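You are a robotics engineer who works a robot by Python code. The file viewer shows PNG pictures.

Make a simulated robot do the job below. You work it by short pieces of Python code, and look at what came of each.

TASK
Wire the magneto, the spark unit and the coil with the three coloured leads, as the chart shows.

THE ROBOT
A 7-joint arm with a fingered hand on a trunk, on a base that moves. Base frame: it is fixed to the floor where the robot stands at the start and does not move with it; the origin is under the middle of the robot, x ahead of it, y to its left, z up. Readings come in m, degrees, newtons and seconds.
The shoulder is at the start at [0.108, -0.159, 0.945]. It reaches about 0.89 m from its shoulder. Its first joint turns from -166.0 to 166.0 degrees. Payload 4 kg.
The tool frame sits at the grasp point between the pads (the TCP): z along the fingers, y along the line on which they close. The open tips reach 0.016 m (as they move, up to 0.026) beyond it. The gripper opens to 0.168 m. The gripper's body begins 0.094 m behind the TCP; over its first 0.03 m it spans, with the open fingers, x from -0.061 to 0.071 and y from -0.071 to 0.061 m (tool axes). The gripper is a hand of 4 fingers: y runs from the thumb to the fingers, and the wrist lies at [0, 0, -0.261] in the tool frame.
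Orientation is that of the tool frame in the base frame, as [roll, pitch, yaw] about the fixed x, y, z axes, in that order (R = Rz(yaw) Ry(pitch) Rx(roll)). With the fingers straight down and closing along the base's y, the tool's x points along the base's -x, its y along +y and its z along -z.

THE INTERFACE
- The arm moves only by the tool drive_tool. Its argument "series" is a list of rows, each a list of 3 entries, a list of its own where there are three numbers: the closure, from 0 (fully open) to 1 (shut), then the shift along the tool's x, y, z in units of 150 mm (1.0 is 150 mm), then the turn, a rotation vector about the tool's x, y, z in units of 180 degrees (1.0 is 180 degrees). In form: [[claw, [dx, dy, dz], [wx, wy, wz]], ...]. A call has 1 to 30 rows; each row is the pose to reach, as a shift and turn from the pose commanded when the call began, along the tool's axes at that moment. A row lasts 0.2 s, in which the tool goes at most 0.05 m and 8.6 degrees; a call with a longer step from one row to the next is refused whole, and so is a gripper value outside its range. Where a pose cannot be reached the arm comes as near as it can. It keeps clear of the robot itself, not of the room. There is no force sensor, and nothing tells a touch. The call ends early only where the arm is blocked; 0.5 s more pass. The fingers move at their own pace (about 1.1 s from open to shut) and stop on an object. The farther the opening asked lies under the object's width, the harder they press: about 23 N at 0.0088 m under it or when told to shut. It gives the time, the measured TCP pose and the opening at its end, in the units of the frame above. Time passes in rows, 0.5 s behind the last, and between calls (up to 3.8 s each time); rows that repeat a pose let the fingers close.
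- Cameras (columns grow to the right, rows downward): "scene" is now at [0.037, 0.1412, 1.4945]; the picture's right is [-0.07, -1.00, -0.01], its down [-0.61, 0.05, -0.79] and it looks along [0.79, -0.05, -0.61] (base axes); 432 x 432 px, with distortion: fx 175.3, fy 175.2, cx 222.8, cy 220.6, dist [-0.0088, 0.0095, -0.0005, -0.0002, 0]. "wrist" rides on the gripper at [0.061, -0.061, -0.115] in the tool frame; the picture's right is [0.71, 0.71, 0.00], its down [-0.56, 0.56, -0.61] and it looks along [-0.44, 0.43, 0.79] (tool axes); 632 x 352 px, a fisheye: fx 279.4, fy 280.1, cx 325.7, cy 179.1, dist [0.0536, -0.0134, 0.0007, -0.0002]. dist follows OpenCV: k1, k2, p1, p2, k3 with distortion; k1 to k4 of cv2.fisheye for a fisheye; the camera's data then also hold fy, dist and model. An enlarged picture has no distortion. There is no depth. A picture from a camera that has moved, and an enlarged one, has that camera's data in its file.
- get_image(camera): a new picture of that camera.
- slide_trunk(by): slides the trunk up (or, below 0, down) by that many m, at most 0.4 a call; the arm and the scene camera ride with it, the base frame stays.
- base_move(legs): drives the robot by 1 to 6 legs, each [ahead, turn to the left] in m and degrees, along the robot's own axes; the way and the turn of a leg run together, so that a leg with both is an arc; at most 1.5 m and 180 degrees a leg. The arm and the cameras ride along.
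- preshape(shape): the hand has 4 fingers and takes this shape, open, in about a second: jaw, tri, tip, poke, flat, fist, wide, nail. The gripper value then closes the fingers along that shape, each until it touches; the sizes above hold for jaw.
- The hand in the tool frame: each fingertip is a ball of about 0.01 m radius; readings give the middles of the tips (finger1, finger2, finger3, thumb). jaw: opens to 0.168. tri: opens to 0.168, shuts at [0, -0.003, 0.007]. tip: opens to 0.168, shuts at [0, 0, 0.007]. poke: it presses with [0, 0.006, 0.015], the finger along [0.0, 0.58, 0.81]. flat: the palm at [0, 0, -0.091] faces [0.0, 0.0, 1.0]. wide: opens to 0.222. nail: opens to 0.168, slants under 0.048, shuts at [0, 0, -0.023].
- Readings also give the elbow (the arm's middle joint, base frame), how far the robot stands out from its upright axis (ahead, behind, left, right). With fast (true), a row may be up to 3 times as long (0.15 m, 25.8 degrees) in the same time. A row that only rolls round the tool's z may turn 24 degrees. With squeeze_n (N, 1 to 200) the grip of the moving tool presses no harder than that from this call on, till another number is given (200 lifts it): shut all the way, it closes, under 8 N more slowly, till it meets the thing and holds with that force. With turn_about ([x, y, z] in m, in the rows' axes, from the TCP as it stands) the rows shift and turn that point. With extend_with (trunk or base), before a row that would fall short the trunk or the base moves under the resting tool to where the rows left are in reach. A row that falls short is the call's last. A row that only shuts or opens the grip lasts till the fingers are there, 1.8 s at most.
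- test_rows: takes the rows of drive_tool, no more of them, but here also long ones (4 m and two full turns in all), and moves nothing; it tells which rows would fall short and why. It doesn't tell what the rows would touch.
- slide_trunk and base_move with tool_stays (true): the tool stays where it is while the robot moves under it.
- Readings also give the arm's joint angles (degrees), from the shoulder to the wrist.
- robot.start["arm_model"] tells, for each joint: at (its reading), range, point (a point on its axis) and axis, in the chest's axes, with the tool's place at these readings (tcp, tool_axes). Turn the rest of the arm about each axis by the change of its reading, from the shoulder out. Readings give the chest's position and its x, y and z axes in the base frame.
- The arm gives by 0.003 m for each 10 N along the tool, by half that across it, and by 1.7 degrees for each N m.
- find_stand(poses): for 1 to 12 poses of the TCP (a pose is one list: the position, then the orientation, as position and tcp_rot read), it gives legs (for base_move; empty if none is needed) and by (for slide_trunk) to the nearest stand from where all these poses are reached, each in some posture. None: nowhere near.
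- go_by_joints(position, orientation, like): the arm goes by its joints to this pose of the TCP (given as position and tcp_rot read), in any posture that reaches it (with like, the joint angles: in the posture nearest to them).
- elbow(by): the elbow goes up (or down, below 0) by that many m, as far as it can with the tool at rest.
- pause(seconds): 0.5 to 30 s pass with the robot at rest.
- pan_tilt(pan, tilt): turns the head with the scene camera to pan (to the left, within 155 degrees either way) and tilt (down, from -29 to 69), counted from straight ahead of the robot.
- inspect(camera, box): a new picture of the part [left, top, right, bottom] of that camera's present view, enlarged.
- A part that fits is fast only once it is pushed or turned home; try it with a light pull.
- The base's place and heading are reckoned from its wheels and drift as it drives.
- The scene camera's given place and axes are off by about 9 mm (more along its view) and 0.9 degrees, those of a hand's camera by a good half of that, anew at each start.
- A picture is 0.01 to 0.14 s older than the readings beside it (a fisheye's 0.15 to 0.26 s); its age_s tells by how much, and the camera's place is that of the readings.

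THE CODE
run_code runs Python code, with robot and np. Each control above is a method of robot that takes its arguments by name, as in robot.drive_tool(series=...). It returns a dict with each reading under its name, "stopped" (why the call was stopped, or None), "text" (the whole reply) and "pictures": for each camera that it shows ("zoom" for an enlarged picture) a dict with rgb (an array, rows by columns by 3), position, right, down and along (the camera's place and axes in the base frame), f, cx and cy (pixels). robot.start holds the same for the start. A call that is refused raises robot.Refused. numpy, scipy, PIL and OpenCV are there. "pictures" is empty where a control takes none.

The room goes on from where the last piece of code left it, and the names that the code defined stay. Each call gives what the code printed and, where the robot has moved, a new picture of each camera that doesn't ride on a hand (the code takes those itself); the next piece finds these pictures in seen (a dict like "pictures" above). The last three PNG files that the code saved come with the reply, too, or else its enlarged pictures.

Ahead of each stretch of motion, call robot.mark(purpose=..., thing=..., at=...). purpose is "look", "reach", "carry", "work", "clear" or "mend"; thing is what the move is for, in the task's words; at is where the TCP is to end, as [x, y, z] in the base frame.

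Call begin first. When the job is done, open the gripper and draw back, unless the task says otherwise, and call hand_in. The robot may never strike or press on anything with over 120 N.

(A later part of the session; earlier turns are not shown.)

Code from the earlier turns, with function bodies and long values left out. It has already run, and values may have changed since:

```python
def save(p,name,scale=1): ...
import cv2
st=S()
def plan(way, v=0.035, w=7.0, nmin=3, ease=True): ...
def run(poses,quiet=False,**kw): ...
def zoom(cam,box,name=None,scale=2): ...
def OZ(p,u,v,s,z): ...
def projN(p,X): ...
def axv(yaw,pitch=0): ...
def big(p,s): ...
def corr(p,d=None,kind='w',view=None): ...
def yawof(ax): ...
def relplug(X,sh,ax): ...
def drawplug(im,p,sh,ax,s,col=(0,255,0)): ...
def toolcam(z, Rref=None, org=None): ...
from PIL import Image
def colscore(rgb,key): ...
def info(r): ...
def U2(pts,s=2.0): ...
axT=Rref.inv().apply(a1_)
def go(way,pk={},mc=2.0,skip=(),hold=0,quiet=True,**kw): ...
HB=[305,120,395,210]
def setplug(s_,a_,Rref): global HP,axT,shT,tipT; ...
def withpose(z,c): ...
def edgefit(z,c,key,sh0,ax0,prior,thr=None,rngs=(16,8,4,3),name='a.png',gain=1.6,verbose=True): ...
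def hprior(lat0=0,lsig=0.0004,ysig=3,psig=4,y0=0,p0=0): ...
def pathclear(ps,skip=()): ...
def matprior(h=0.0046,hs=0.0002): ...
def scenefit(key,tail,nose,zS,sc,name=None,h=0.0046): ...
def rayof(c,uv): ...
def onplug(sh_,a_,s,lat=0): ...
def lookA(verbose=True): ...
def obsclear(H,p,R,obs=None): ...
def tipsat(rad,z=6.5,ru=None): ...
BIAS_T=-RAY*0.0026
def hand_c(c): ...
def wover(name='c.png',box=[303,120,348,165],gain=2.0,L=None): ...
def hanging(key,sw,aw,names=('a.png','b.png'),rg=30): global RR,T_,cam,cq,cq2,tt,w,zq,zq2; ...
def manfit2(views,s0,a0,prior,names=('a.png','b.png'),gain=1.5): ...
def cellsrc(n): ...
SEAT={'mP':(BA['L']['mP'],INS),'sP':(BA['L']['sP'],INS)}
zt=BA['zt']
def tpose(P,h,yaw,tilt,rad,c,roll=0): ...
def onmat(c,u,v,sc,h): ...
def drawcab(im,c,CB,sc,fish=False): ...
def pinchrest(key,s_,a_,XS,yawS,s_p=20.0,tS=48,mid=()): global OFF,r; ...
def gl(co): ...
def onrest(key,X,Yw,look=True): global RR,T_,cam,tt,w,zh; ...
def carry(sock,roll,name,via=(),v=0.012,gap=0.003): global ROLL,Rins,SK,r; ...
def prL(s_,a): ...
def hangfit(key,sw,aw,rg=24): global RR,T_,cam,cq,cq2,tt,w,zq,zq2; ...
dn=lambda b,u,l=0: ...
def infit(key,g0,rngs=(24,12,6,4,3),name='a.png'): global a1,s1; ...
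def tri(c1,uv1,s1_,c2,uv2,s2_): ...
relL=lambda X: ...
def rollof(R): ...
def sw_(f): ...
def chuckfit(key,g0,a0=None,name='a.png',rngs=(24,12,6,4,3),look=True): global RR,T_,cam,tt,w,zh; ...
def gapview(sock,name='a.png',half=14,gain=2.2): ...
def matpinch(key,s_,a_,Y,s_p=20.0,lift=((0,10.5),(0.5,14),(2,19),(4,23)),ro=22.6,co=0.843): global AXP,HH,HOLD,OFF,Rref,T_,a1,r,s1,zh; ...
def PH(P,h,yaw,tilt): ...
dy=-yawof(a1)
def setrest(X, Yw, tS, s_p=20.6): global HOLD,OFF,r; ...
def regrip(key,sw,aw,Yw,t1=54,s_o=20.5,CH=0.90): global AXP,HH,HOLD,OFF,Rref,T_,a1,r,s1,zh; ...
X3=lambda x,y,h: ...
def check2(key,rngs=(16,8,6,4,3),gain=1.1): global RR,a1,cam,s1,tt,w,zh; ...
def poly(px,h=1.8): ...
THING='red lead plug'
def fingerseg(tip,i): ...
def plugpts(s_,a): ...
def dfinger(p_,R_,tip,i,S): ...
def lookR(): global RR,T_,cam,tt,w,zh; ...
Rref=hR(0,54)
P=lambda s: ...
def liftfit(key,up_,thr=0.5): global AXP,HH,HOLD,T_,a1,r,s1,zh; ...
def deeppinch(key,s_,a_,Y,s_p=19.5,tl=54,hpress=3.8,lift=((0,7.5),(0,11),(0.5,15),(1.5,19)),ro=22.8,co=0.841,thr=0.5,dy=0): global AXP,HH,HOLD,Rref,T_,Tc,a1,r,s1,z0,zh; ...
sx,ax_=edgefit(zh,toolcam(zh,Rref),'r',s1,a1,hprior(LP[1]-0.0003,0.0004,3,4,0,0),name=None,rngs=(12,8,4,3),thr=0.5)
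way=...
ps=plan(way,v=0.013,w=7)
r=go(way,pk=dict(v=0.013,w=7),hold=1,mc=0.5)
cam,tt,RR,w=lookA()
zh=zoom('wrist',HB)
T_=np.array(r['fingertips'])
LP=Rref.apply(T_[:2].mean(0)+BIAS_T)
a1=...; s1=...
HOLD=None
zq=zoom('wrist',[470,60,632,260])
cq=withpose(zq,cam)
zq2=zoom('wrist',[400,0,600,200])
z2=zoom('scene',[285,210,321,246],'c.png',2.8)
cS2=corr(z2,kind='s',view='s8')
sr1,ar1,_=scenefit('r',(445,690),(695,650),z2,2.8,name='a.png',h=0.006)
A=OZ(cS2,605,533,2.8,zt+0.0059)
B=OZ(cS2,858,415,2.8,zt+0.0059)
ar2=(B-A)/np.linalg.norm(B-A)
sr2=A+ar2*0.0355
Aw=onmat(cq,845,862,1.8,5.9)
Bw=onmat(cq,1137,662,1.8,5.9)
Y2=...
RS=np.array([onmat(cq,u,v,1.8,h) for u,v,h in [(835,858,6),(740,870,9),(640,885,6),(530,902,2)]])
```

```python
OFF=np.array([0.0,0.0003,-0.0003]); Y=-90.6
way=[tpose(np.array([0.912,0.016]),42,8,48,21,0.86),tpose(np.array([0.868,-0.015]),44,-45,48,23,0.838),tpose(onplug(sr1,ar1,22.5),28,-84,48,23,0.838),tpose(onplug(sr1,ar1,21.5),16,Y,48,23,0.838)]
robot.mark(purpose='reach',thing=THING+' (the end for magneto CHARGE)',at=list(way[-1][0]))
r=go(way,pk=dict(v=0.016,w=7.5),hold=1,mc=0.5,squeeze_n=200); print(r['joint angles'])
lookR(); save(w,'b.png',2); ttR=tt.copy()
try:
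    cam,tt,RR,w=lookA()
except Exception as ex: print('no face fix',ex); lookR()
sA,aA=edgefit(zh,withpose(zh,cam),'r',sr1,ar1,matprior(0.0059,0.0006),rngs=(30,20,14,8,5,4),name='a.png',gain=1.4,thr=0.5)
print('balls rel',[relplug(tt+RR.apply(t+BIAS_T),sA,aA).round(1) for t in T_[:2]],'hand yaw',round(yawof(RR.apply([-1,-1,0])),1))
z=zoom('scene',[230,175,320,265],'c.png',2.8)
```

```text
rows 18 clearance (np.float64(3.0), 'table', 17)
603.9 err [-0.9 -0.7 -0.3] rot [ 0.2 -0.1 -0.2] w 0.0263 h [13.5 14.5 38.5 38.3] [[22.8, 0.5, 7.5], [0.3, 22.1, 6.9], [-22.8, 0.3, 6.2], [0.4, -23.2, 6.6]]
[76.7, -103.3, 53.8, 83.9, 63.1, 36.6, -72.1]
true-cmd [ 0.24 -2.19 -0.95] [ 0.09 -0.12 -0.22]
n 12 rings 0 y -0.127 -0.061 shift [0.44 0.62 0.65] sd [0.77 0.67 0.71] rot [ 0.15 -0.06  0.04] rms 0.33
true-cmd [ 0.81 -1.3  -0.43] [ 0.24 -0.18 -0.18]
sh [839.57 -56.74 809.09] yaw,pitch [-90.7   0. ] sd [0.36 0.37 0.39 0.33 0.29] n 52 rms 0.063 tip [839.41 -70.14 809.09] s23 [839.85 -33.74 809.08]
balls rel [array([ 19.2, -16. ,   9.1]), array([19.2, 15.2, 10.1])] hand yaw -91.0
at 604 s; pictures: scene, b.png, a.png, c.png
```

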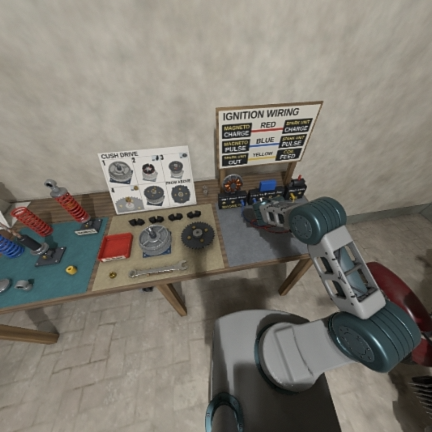

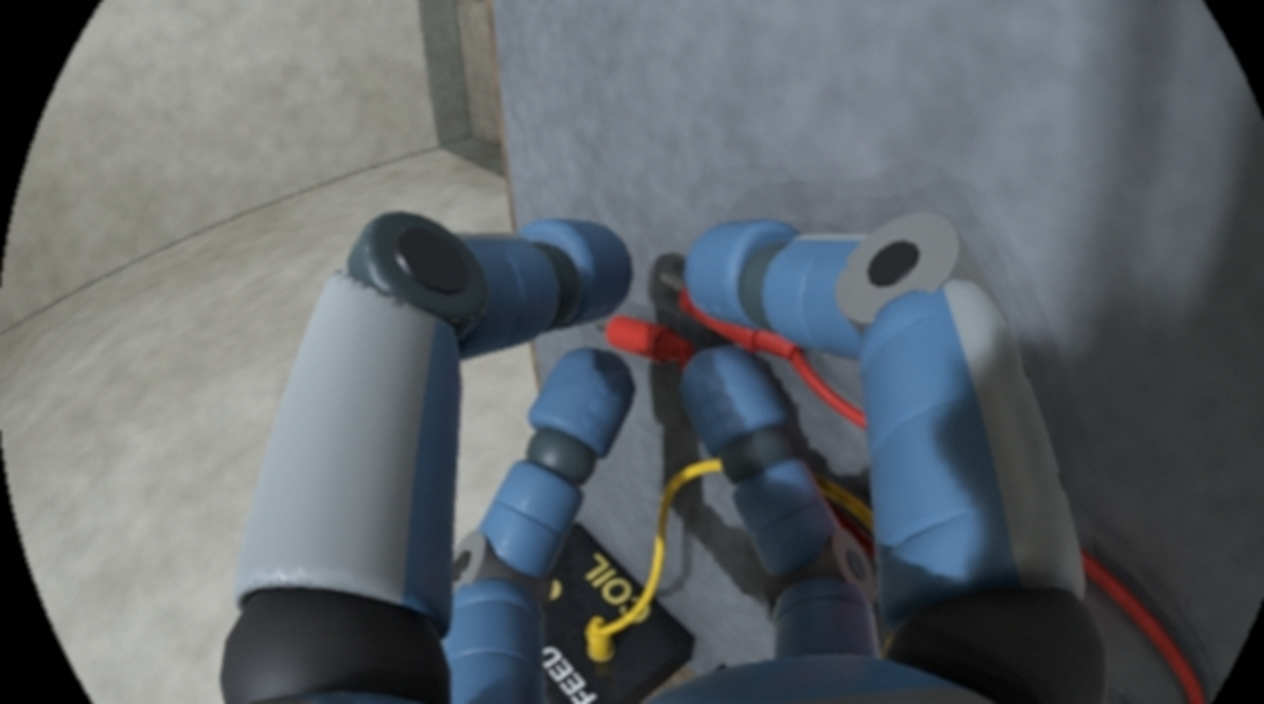

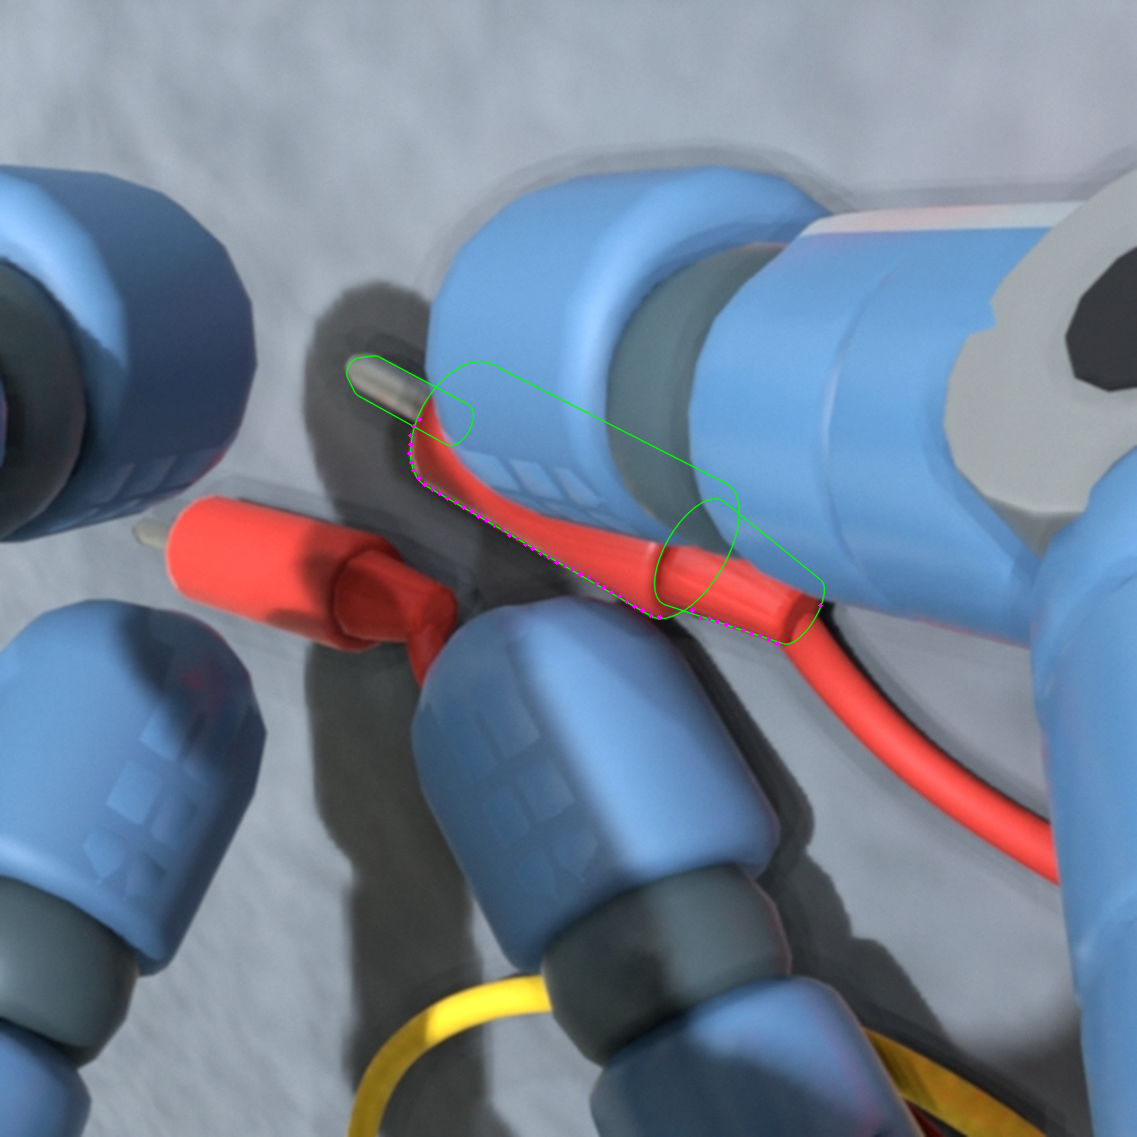

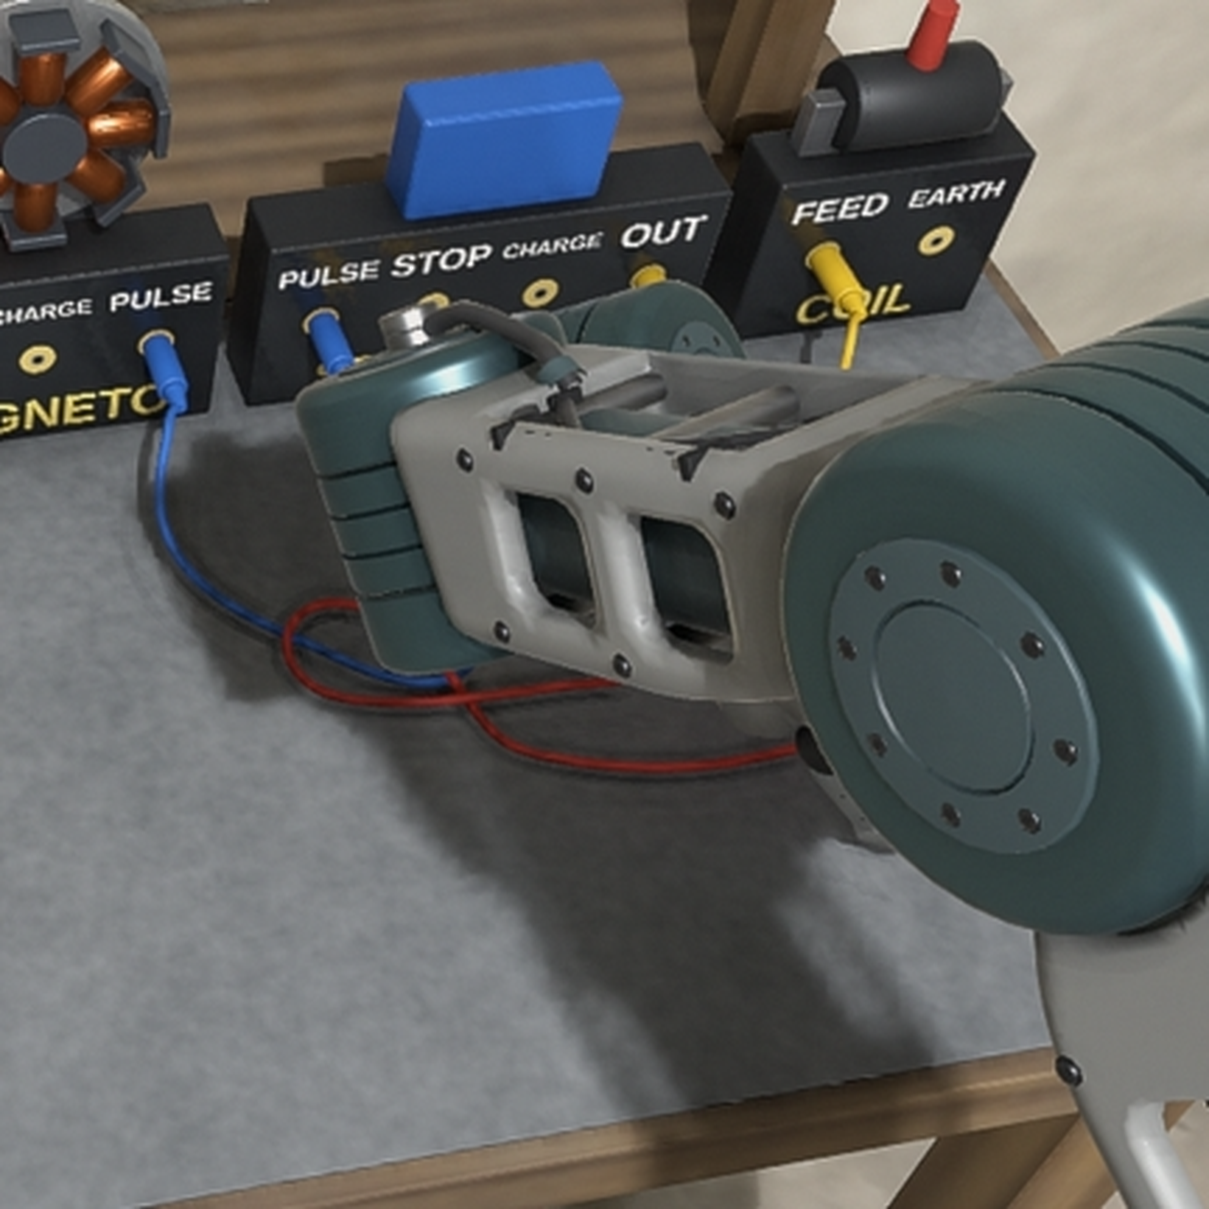

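```python
zy=zoom('wrist',[290,190,450,350]); cy=withpose(zy,cam); im=np.clip(big(zy,1.8)*1.3,0,255).astype(np.uint8)
def yel(z): 
    a=z['rgb'].astype(float); return ((a[...,0]+a[...,1])/2-a[...,2])/(a.sum(2)/3+10)*(a[...,1]>0.6*a[...,0])
from scipy.ndimage import distance_transform_edt, map_coordinates
def ridge(z,thr=0.6): return cv2.GaussianBlur(distance_transform_edt(yel(z)>thr).astype(np.float32),(0,0),1.0)
D1=ridge(zq); D2=ridge(zy); out=[]
for u,v in [(200,476),(250,510),(310,535),(380,550),(450,567),(480,582),(503,604),(518,632),(528,662),(540,730),(542,800),(532,870)]:
    # snap to the strand's middle
    uv=U2([(u,v)],1.8)[0]; g=np.array([(uv[0]+i,uv[1]+j) for i in np.arange(-4,4.1,.25) for j in np.arange(-4,4.1,.25)]); d=map_coordinates(D1,[g[:,1],g[:,0]],order=1)-0.04*np.linalg.norm(g-uv,axis=1)**2; uv=g[d.argmax()]
    dd=rayof(cq,uv); hs=np.arange(-3,30,0.1); P=cq['position']+np.outer((zt+hs*1e-3-cq['position'][2])/dd[2],dd); q=projN(cy,P); sc=map_coordinates(D2,[q[:,1],q[:,0]],order=1,mode='constant')
    i=sc.argmax(); print((u,v),round(hs[i],1),round(sc[i],1),P[i].round(4)); 
    if sc[i]>2: out.append(P[i])
drawcab(im,cy,Y2,1.8); Image.fromarray(im).save('a.png')
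```

```text
(200, 476) -3.0 0.0 [ 1.0274 -0.042   0.8002]
(250, 510) 29.9 6.8 [ 0.9764 -0.053   0.8331]
(310, 535) 24.1 5.6 [ 0.9647 -0.0543  0.8273]
(380, 550) 18.0 5.7 [ 0.9518 -0.0577  0.8212]
(450, 567) 13.5 5.2 [ 0.9399 -0.0611  0.8167]
(480, 582) 11.9 5.6 [ 0.9341 -0.0615  0.8151]
(503, 604) 11.3 6.2 [ 0.9285 -0.0607  0.8145]
(518, 632) 11.0 6.9 [ 0.9231 -0.0592  0.8142]
(528, 662) 11.3 7.2 [ 0.9179 -0.0569  0.8145]
(540, 730) 11.9 8.0 [ 0.9073 -0.0506  0.8151]
(542, 800) 18.6 7.8 [ 0.8971 -0.0447  0.8218]
(532, 870) 29.7 6.8 [ 0.8895 -0.0398  0.8329]
at 604 s; pictures: a.png
```

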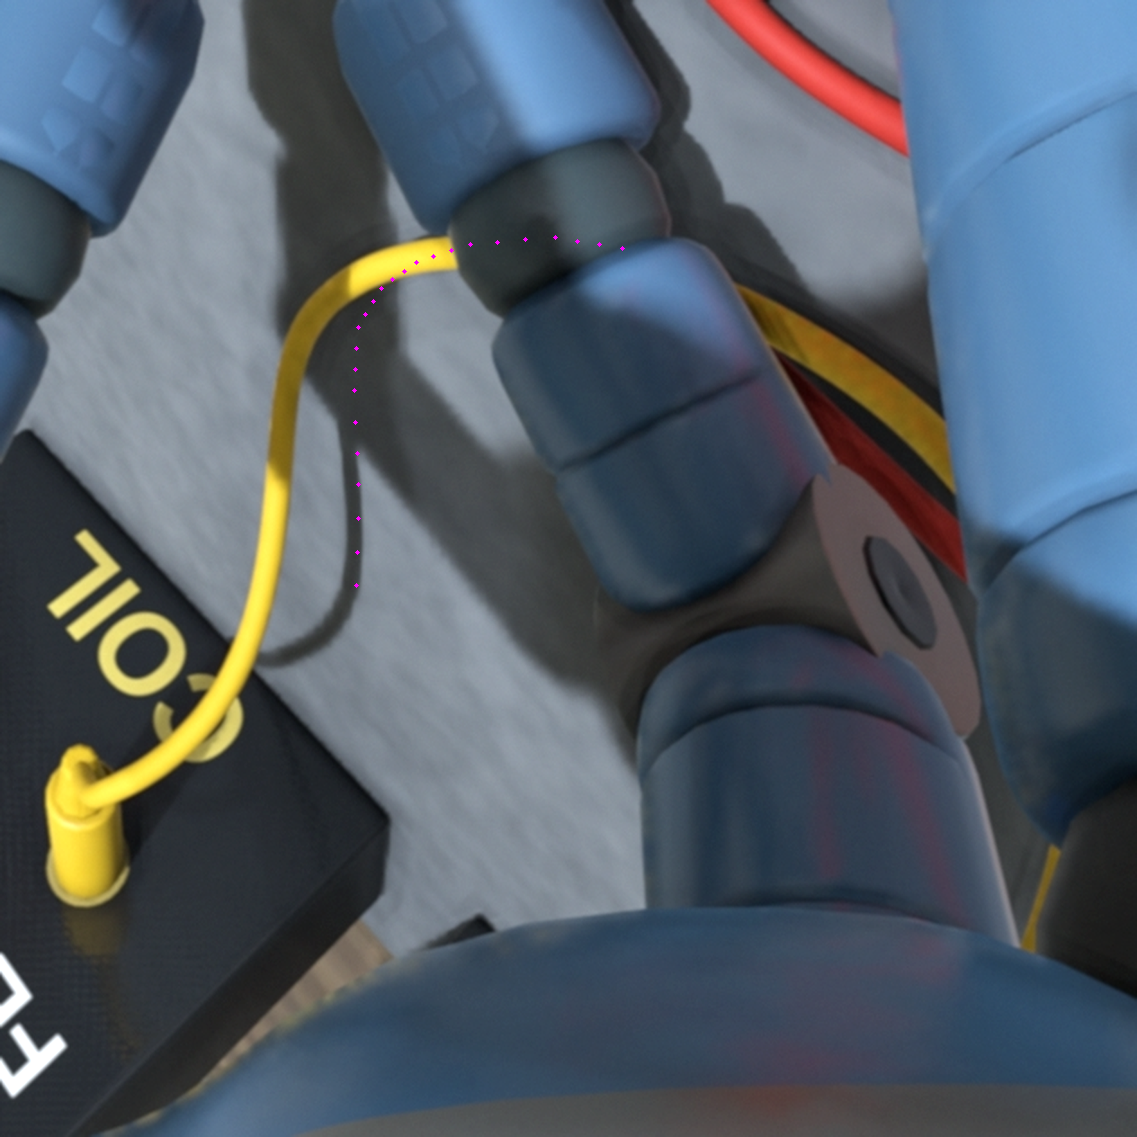

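```python
Y2=np.array(out[:9]+[[0.897,-0.0415,zt+0.009],[0.8866,-0.029,zt+0.007],[0.8818,-0.0207,zt+0.0056]])
e=tt-st.p; OFF=np.array([e[0],e[1],-0.0004])
up_=deeppinch('r',sA,aA,-90.7,s_p=20.5,tl=48,lift=((0,7.5),(0,11),(0.5,16),(1.0,21)))
liftfit('r',up_)
LP=Rref.apply(T_[:2].mean(0)+BIAS_T); o_=relplug(LP,s1,a1); assert o_[2]<5.4 and abs(np.degrees(np.arcsin(a1[2])))<8
XR=np.array([0.9215,-0.0578]); YR=-60; dy=-yawof(a1); OFF=np.array([0.0003,-0.0006,-0.0004])
way=[PH(np.array([0.853,-0.037]),23.5,-85,48),PH(np.array([0.89,-0.047]),25,-70,48),PH(XR+[-0.003,0.001],22.5,YR+dy-1,48),PH(XR,18,YR+dy,48)]
ps=plan(way,v=0.014,w=6)+[PH(XR,h,YR+dy,48) for h in (14.5,11.5,10,9.7)]
robot.mark(purpose='carry',thing=THING+', onto the yellow cable to grip it at its middle',at=list(ps[-1][0])); print(len(ps))
r=run(ps,quiet=True); info(r)
cam,tt,RR,w=lookA(); save(w,'b.png',2); zh=zoom('wrist',HB); T_=np.array(r['fingertips']); LP=Rref.apply(T_[:2].mean(0)+BIAS_T)
zq=zoom('wrist',[290,110,450,270]); cq=withpose(zq,cam)
try:
    s1,a1=edgefit(zh,toolcam(zh,Rref),'r',s1,a1,hprior(LP[1]-0.0003,0.0004,3,6,0,0),name='a.png',rngs=(24,12,8,4,3),gain=1.3,thr=0.5); setplug(s1,a1,Rref); AXP=shT-axT*0.021; print('s,lat,o',relplug(LP,s1,a1).round(1),'h',((tt+RR.apply(AXP))[2]-zt)*1e3)
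except Exception as ex: print('no fit')
im=np.clip(big(zq,1.8)*1.4,0,255).astype(np.uint8); Yf=Y2.copy(); Yf[:,2]=zt+0.0018; drawcab(im,cq,Yf,1.8); drawplug(im,cq,tt+RR.apply(shT),RR.apply(axT),1.8); Image.fromarray(im).save('c.png')
```

```text
(np.float64(164.0), 'sp', 1)
605.1 err [-0.2 -0.   2.6] rot [-0.  -0.2 -0.1] w 0.0264 h [ 9.1  8.9 32.3 32. ] [[21.1, 0.5, 6.0], [0.2, 21.8, 6.1], [-22.8, 0.3, 6.2], [0.4, -23.2, 6.6]]
605.8 err [-0.7  0.1  5.4] rot [-0.1 -0.4 -0.1] w 0.0264 h [10.3  9.7 27.5 28.3] [[17.8, -0.1, 3.5], [-0.1, 17.9, 4.5], [-15.5, -0.7, 4.6], [0.8, -18.9, 4.7]]
sh [ 14.62  -1.97 -15.7 ] yaw,pitch [-0.6 -0.2] sd [0.29 0.23 0.23 0.46 0.5 ] n 81 rms 0.052 tip [ 28.01  -2.1  -15.74] s23 [ -8.38  -1.74 -15.63]
at closing s,lat,o [21.4  0.3  5.3]
607.2 err [-0.7 -0.7 -0.8] rot [ 0.1  0.1 -0.1] w 0.0241 h [21.  20.6 37.8 39.8] [[17.7, -0.1, 4.2], [-0.4, 18.5, 4.3], [-14.8, 0.5, 4.0], [-0.1, -18.0, 4.0]]
sh [ 14.86  -1.73 -16.65] yaw,pitch [-0.6  0.3] sd [0.28 0.24 0.22 0.49 0.64] n 72 rms 0.047 tip [ 28.26  -1.86 -16.59] s23 [ -8.13  -1.51 -16.77]
s,lat,o [21.5  0.4  6. ]
Traceback (most recent call last):
  File "code364", line 6, in <module>
    LP=Rref.apply(T_[:2].mean(0)+BIAS_T); o_=relplug(LP,s1,a1); assert o_[2]<5.4 and abs(np.degrees(np.arcsin(a1[2])))<8
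                                                                       ^^^^^^^^^^^^^^^^^^^^^^^^^^^^^^^^^^^^^^^^^^^^^^^^^
AssertionError
at 607 s; pictures: scene, b.png, a.png
```

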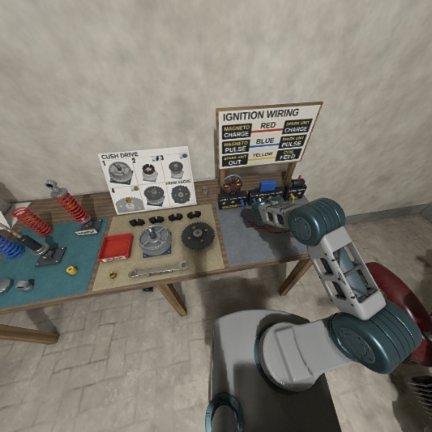

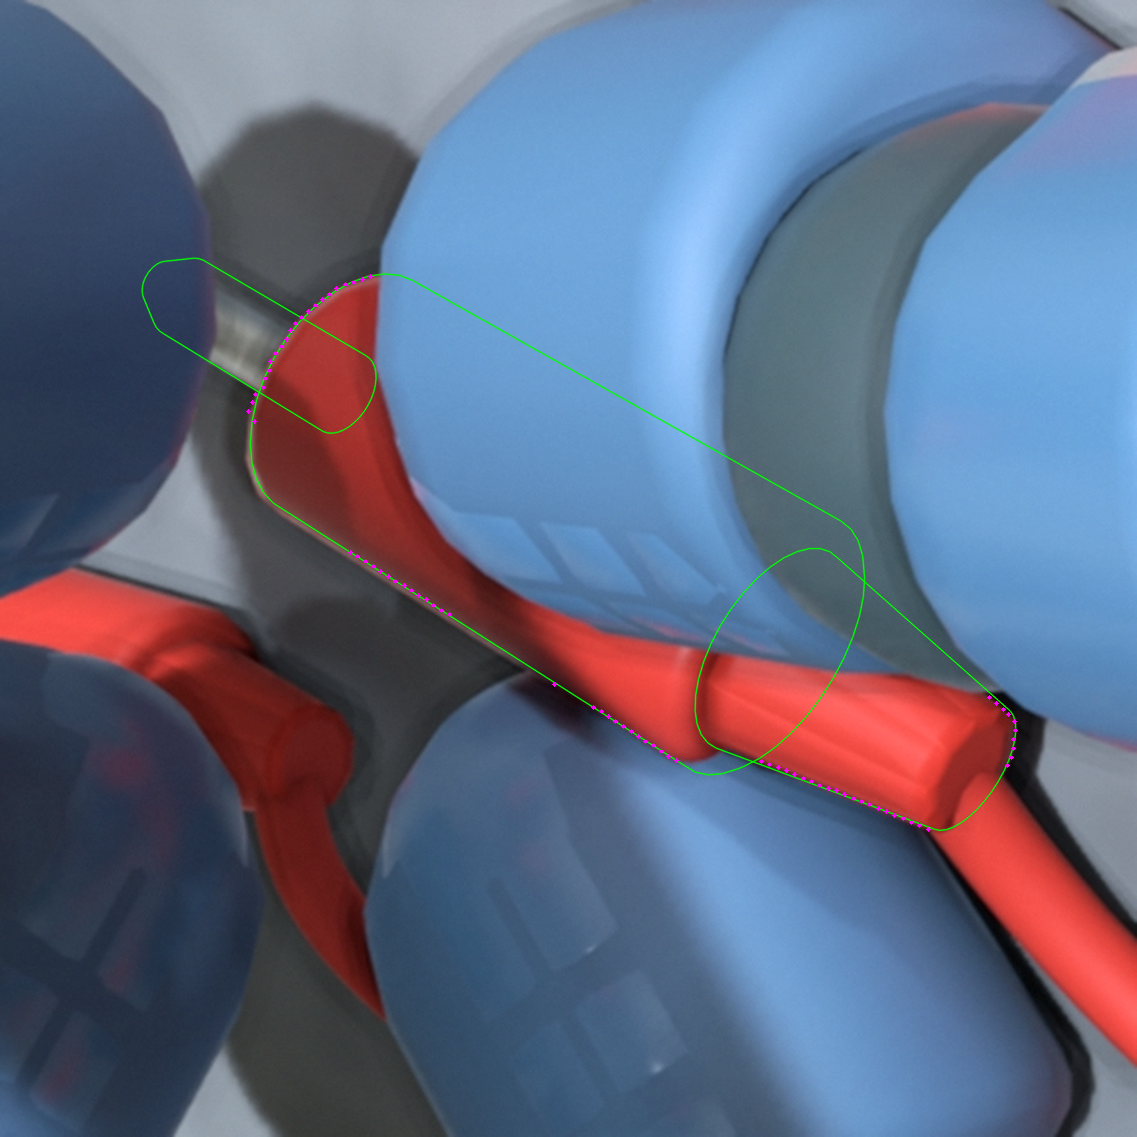

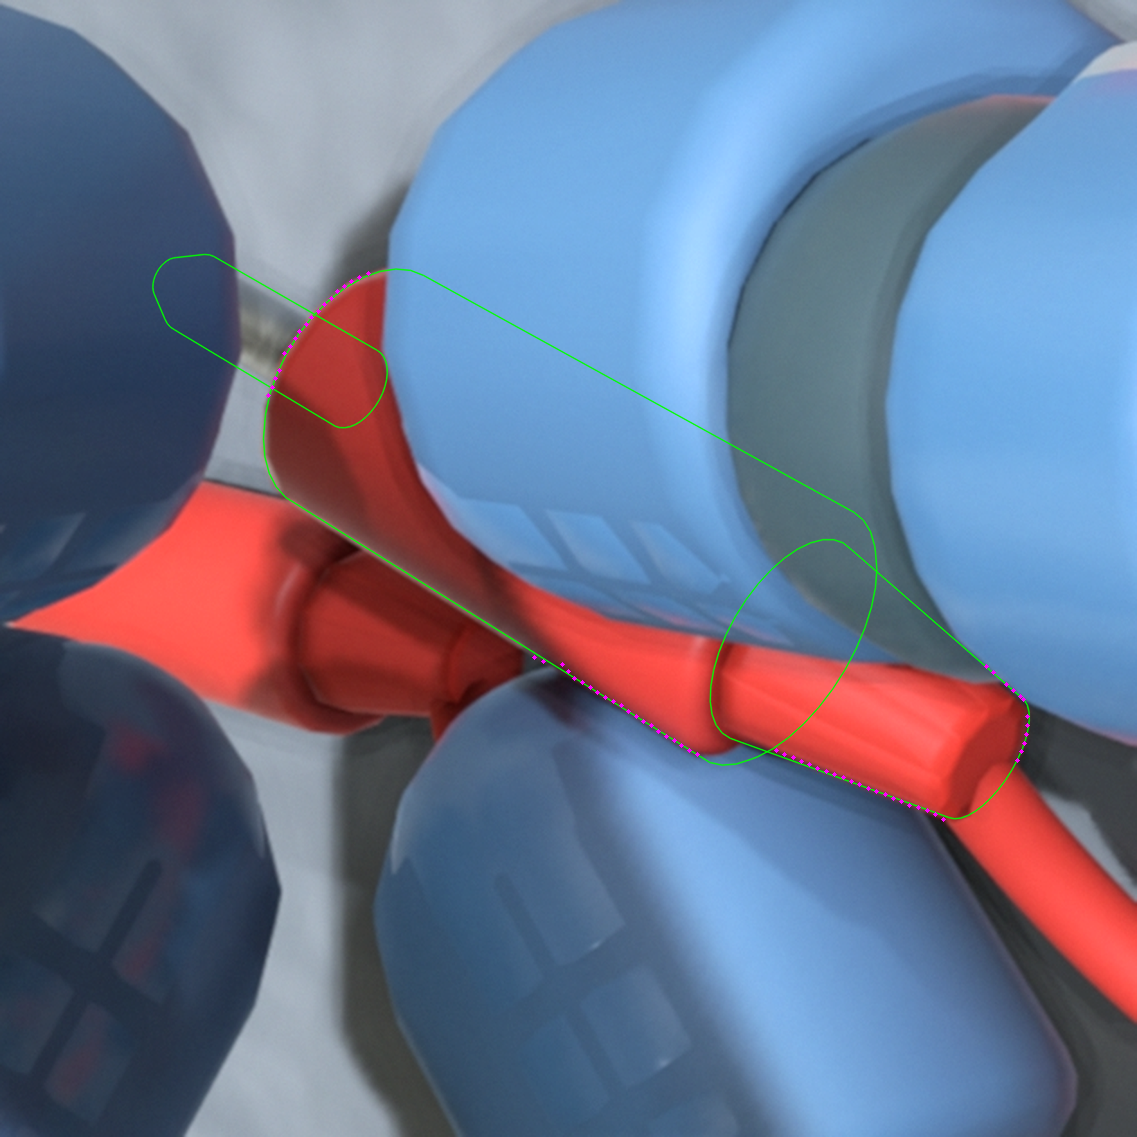

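```python
zh2=zoom('wrist',HB)
def tailshift(za,zb):
    f=lambda z:cv2.GaussianBlur(np.clip(colscore(z['rgb'],'r'),0,1).astype(np.float32),(0,0),1.0)
    A=f(za)[370:470,420:600]; B=f(zb)[340:500,390:630]; R_=cv2.matchTemplate(B,A,cv2.TM_CCOEFF_NORMED); j,i=np.unravel_index(R_.argmax(),R_.shape); return i-30,j-30,round(float(R_.max()),3)
ts=tailshift(zh,zh2); print(ts); save(zh2,'a.png',1.8)
assert ts[2]>0.8 and abs(ts[0])<7 and abs(ts[1])<7
s1=s1+np.array([-0.4,-0.4,0.6])*1e-3; setplug(s1,a1,Rref); AXP=shT-axT*0.021
XR=np.array([0.9215,-0.0578]); YR=-60; dy=-yawof(a1); OFF=np.array([0.0003,-0.0006,-0.0004])
way=[PH(np.array([0.853,-0.037]),23,-85,48),PH(np.array([0.89,-0.047]),24.5,-70,48),PH(XR+[-0.003,0.001],22.5,YR+dy-1,48),PH(XR,18,YR+dy,48)]
ps=plan(way,v=0.014,w=6)+[PH(XR,h,YR+dy,48) for h in (14.5,11.5,10,9.7)]
robot.mark(purpose='carry',thing=THING+', onto the yellow cable to grip it at its middle',at=list(ps[-1][0])); print(len(ps))
r=run(ps,quiet=True); info(r)
cam,tt,RR,w=lookA(); save(w,'b.png',2); zh=zoom('wrist',HB); T_=np.array(r['fingertips']); LP=Rref.apply(T_[:2].mean(0)+BIAS_T)
zq=zoom('wrist',[290,110,450,270]); cq=withpose(zq,cam)
try:
    s1,a1=edgefit(zh,toolcam(zh,Rref),'r',s1,a1,hprior(-0.0021,0.0003,3,6,0,0),name='a.png',rngs=(24,12,8,4,3),gain=1.3,thr=0.5); setplug(s1,a1,Rref); AXP=shT-axT*0.021; print('s,lat,o',relplug(LP,s1,a1).round(1),'h',((tt+RR.apply(AXP))[2]-zt)*1e3)
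except Exception as ex: print('no fit')
im=np.clip(big(zq,1.8)*1.4,0,255).astype(np.uint8); Yf=Y2.copy(); Yf[:,2]=zt+0.0018; drawcab(im,cq,Yf,1.8); drawplug(im,cq,tt+RR.apply(shT),RR.apply(axT),1.8); Image.fromarray(im).save('c.png')
```

```text
(np.int64(0), np.int64(0), 1.0)
13
610.1 err [-1.5 -2.   0.2] rot [ 0.1 -0.1 -0.3] w 0.0241 h [14.4 13.9 31.4 33.3] [[17.7, -0.1, 4.2], [-0.2, 17.8, 5.1], [-14.8, 0.5, 4.0], [-0.1, -18.0, 4.0]]
n 14 rings 0 y -0.12 0.047 shift [ 0.23 -0.37  0.84] sd [0.33 0.59 0.58] rot [ 0.2  -0.01  0.  ] rms 0.43
true-cmd [-0.66 -2.02  0.51] [ 0.38 -0.13 -0.25]
sh [ 14.46  -2.08 -16.43] yaw,pitch [-0.2 -0.6] sd [0.24 0.2  0.19 0.39 0.43] n 102 rms 0.043 tip [ 27.85  -2.12 -16.57] s23 [ -8.54  -2.02 -16.21]
s,lat,o [20.8  0.6  5.7] h 10.561648321325446
at 610 s; pictures: scene, b.png, a.png, c.png
```

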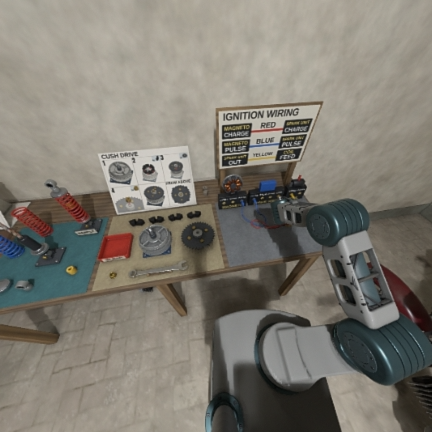

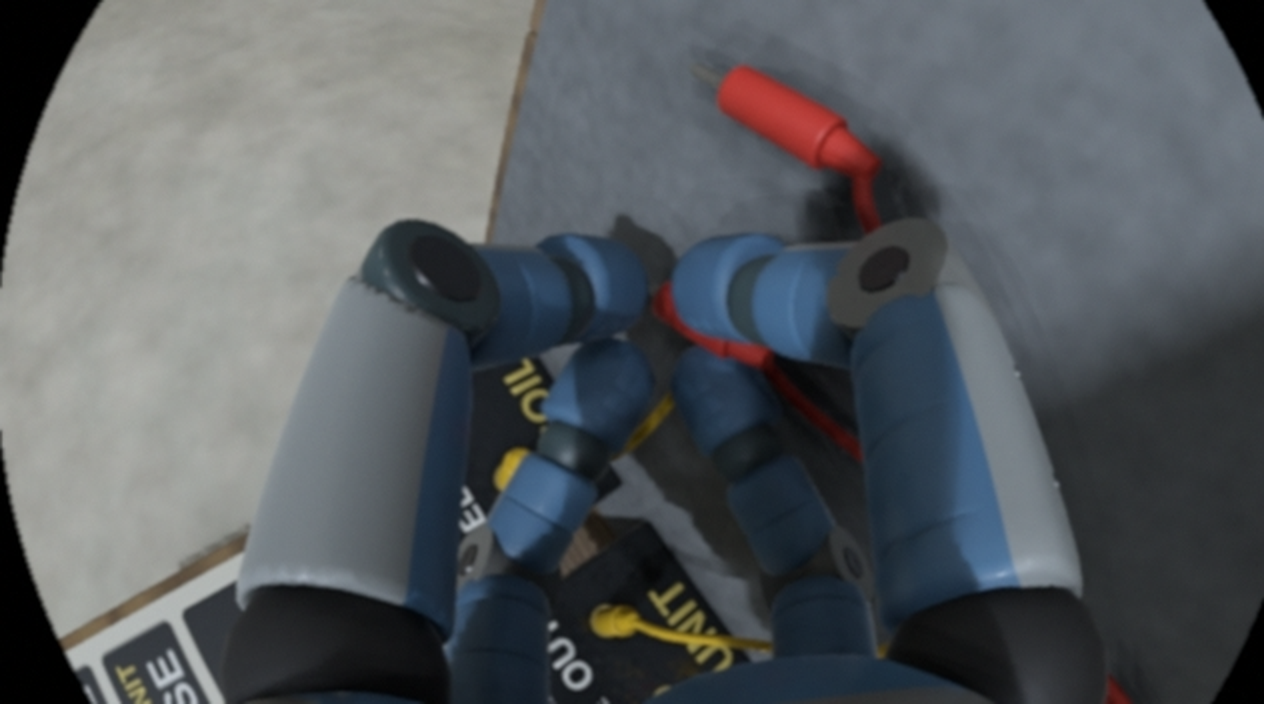

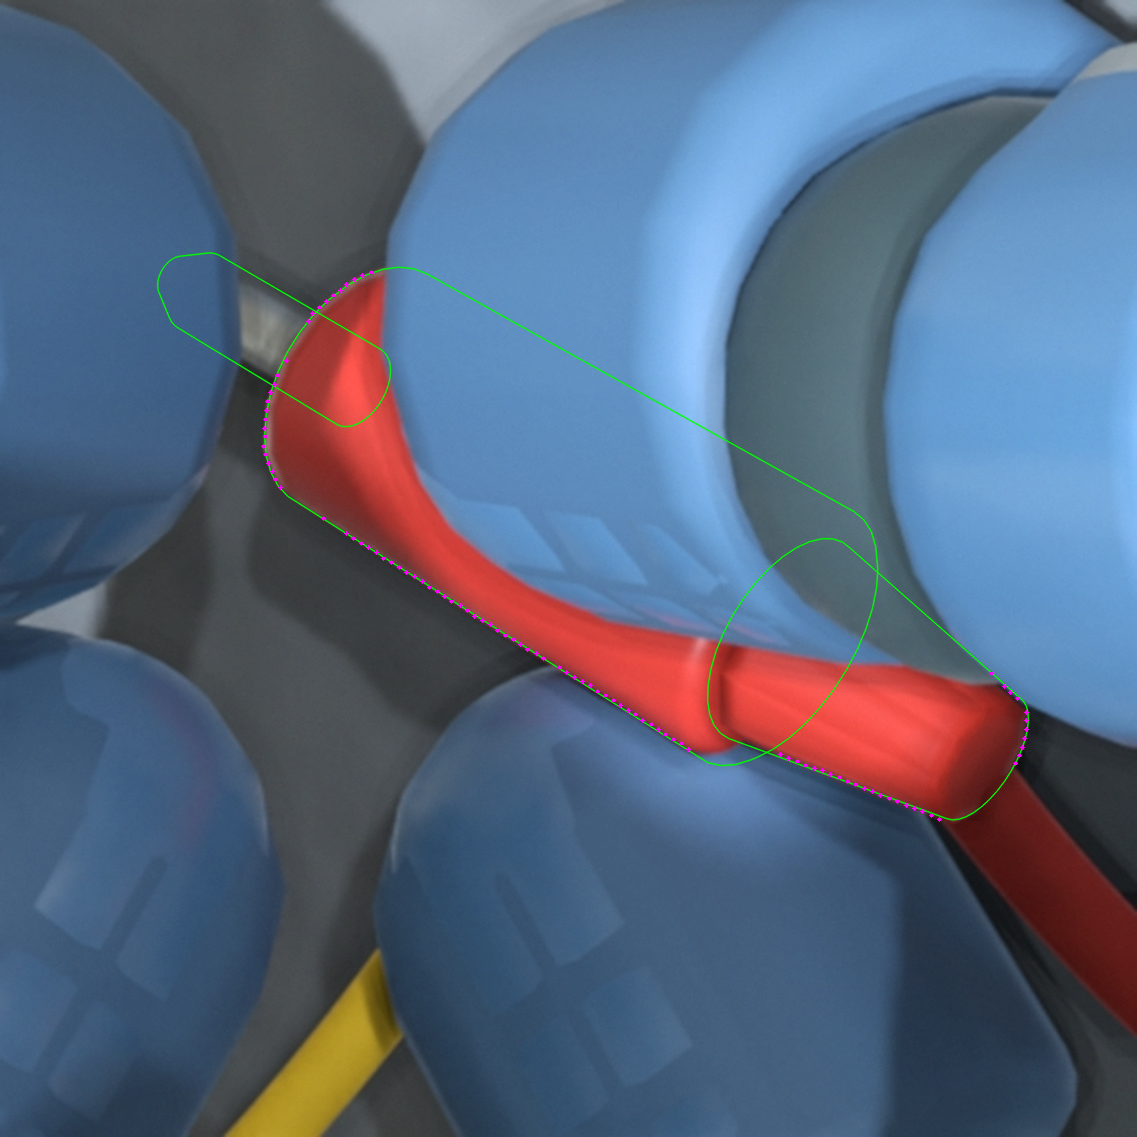

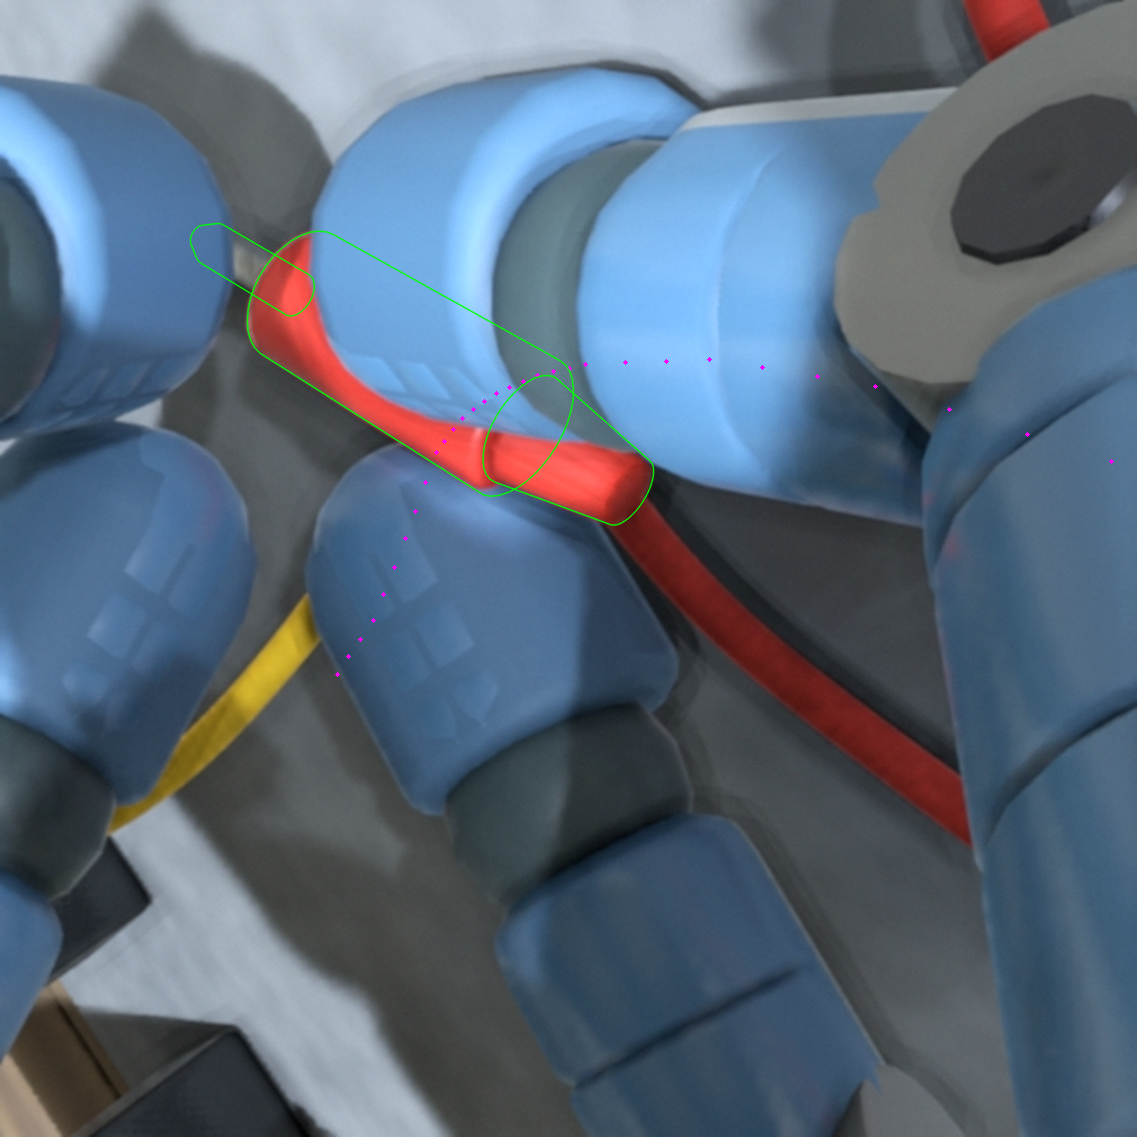

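```python
p0=st.p.copy(); lf=np.cross([0,0,1],axv(YR,0))
rows=[(p0+lf*0.0012*min(1,d/1.5)-[0,0,d*1e-3],st.R,st.c) for d in (0.8,2,3.2,4.2)]
robot.mark(purpose='work',thing=THING+', settle it deeper in the pinch on the cable',at=list(rows[-1][0]))
r=run(rows,quiet=True,squeeze_n=1.5); info(r)
def heldfit(key,rngs=(24,12,8,4,3),lat=-0.0021,name='a.png',thr=0.5,gain=1.3,face=True):
    global cam,tt,RR,w,zh,T_,LP,s1,a1,AXP
    if face: cam,tt,RR,w=lookA()
    zh=zoom('wrist',HB); T_=np.array(r['fingertips']); LP=Rref.apply(T_[:2].mean(0)+BIAS_T)
    s1,a1=edgefit(zh,toolcam(zh,Rref),key,s1,a1,hprior(lat,0.0003,3,8,0,0),name=name,rngs=rngs,gain=gain,thr=thr); setplug(s1,a1,Rref); AXP=shT-axT*0.021
    print('s,lat,o',relplug(LP,s1,a1).round(1),'h21',round(((tt+RR.apply(AXP))[2]-zt)*1e3,1),'hsh',round(((tt+RR.apply(shT))[2]-zt)*1e3,1),'ball h',[round(((tt+RR.apply(t+BIAS_T))[2]-zt)*1e3,1) for t in T_[:2]])
zq=zoom('wrist',[290,110,450,270],'c.png',1.8)
heldfit('r',rngs=(30,24,12,8,4,3))
```

```text
611.0 err [-0.7 -1.6  2.2] rot [ 0.1 -0.3 -0.4] w 0.0227 h [10.3 11.  30.2 30.6] [[18.5, 0.3, 6.1], [0.5, 17.4, 5.9], [-17.7, -0.3, 5.4], [0.8, -20.4, 5.9]]
n 12 rings 0 y -0.12 0.041 shift [-0.03 -0.12  0.51] sd [0.35 0.6  0.58] rot [0.21 0.02 0.  ] rms 0.56
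true-cmd [ 0.41 -1.36  2.04] [ 0.33 -0.15 -0.36]
sh [ 15.19  -1.41 -15.91] yaw,pitch [ 1.5 -8.1] sd [0.27 0.21 0.22 0.38 0.37] n 73 rms 0.059 tip [ 28.45  -1.06 -17.8 ] s23 [ -7.57  -2.01 -12.66]
s,lat,o [21.1 -0.   3.8] h21 11.2 hsh 8.1 ball h [np.float64(11.7), np.float64(12.4)]
at 614 s; pictures: scene, c.png, a.png
```

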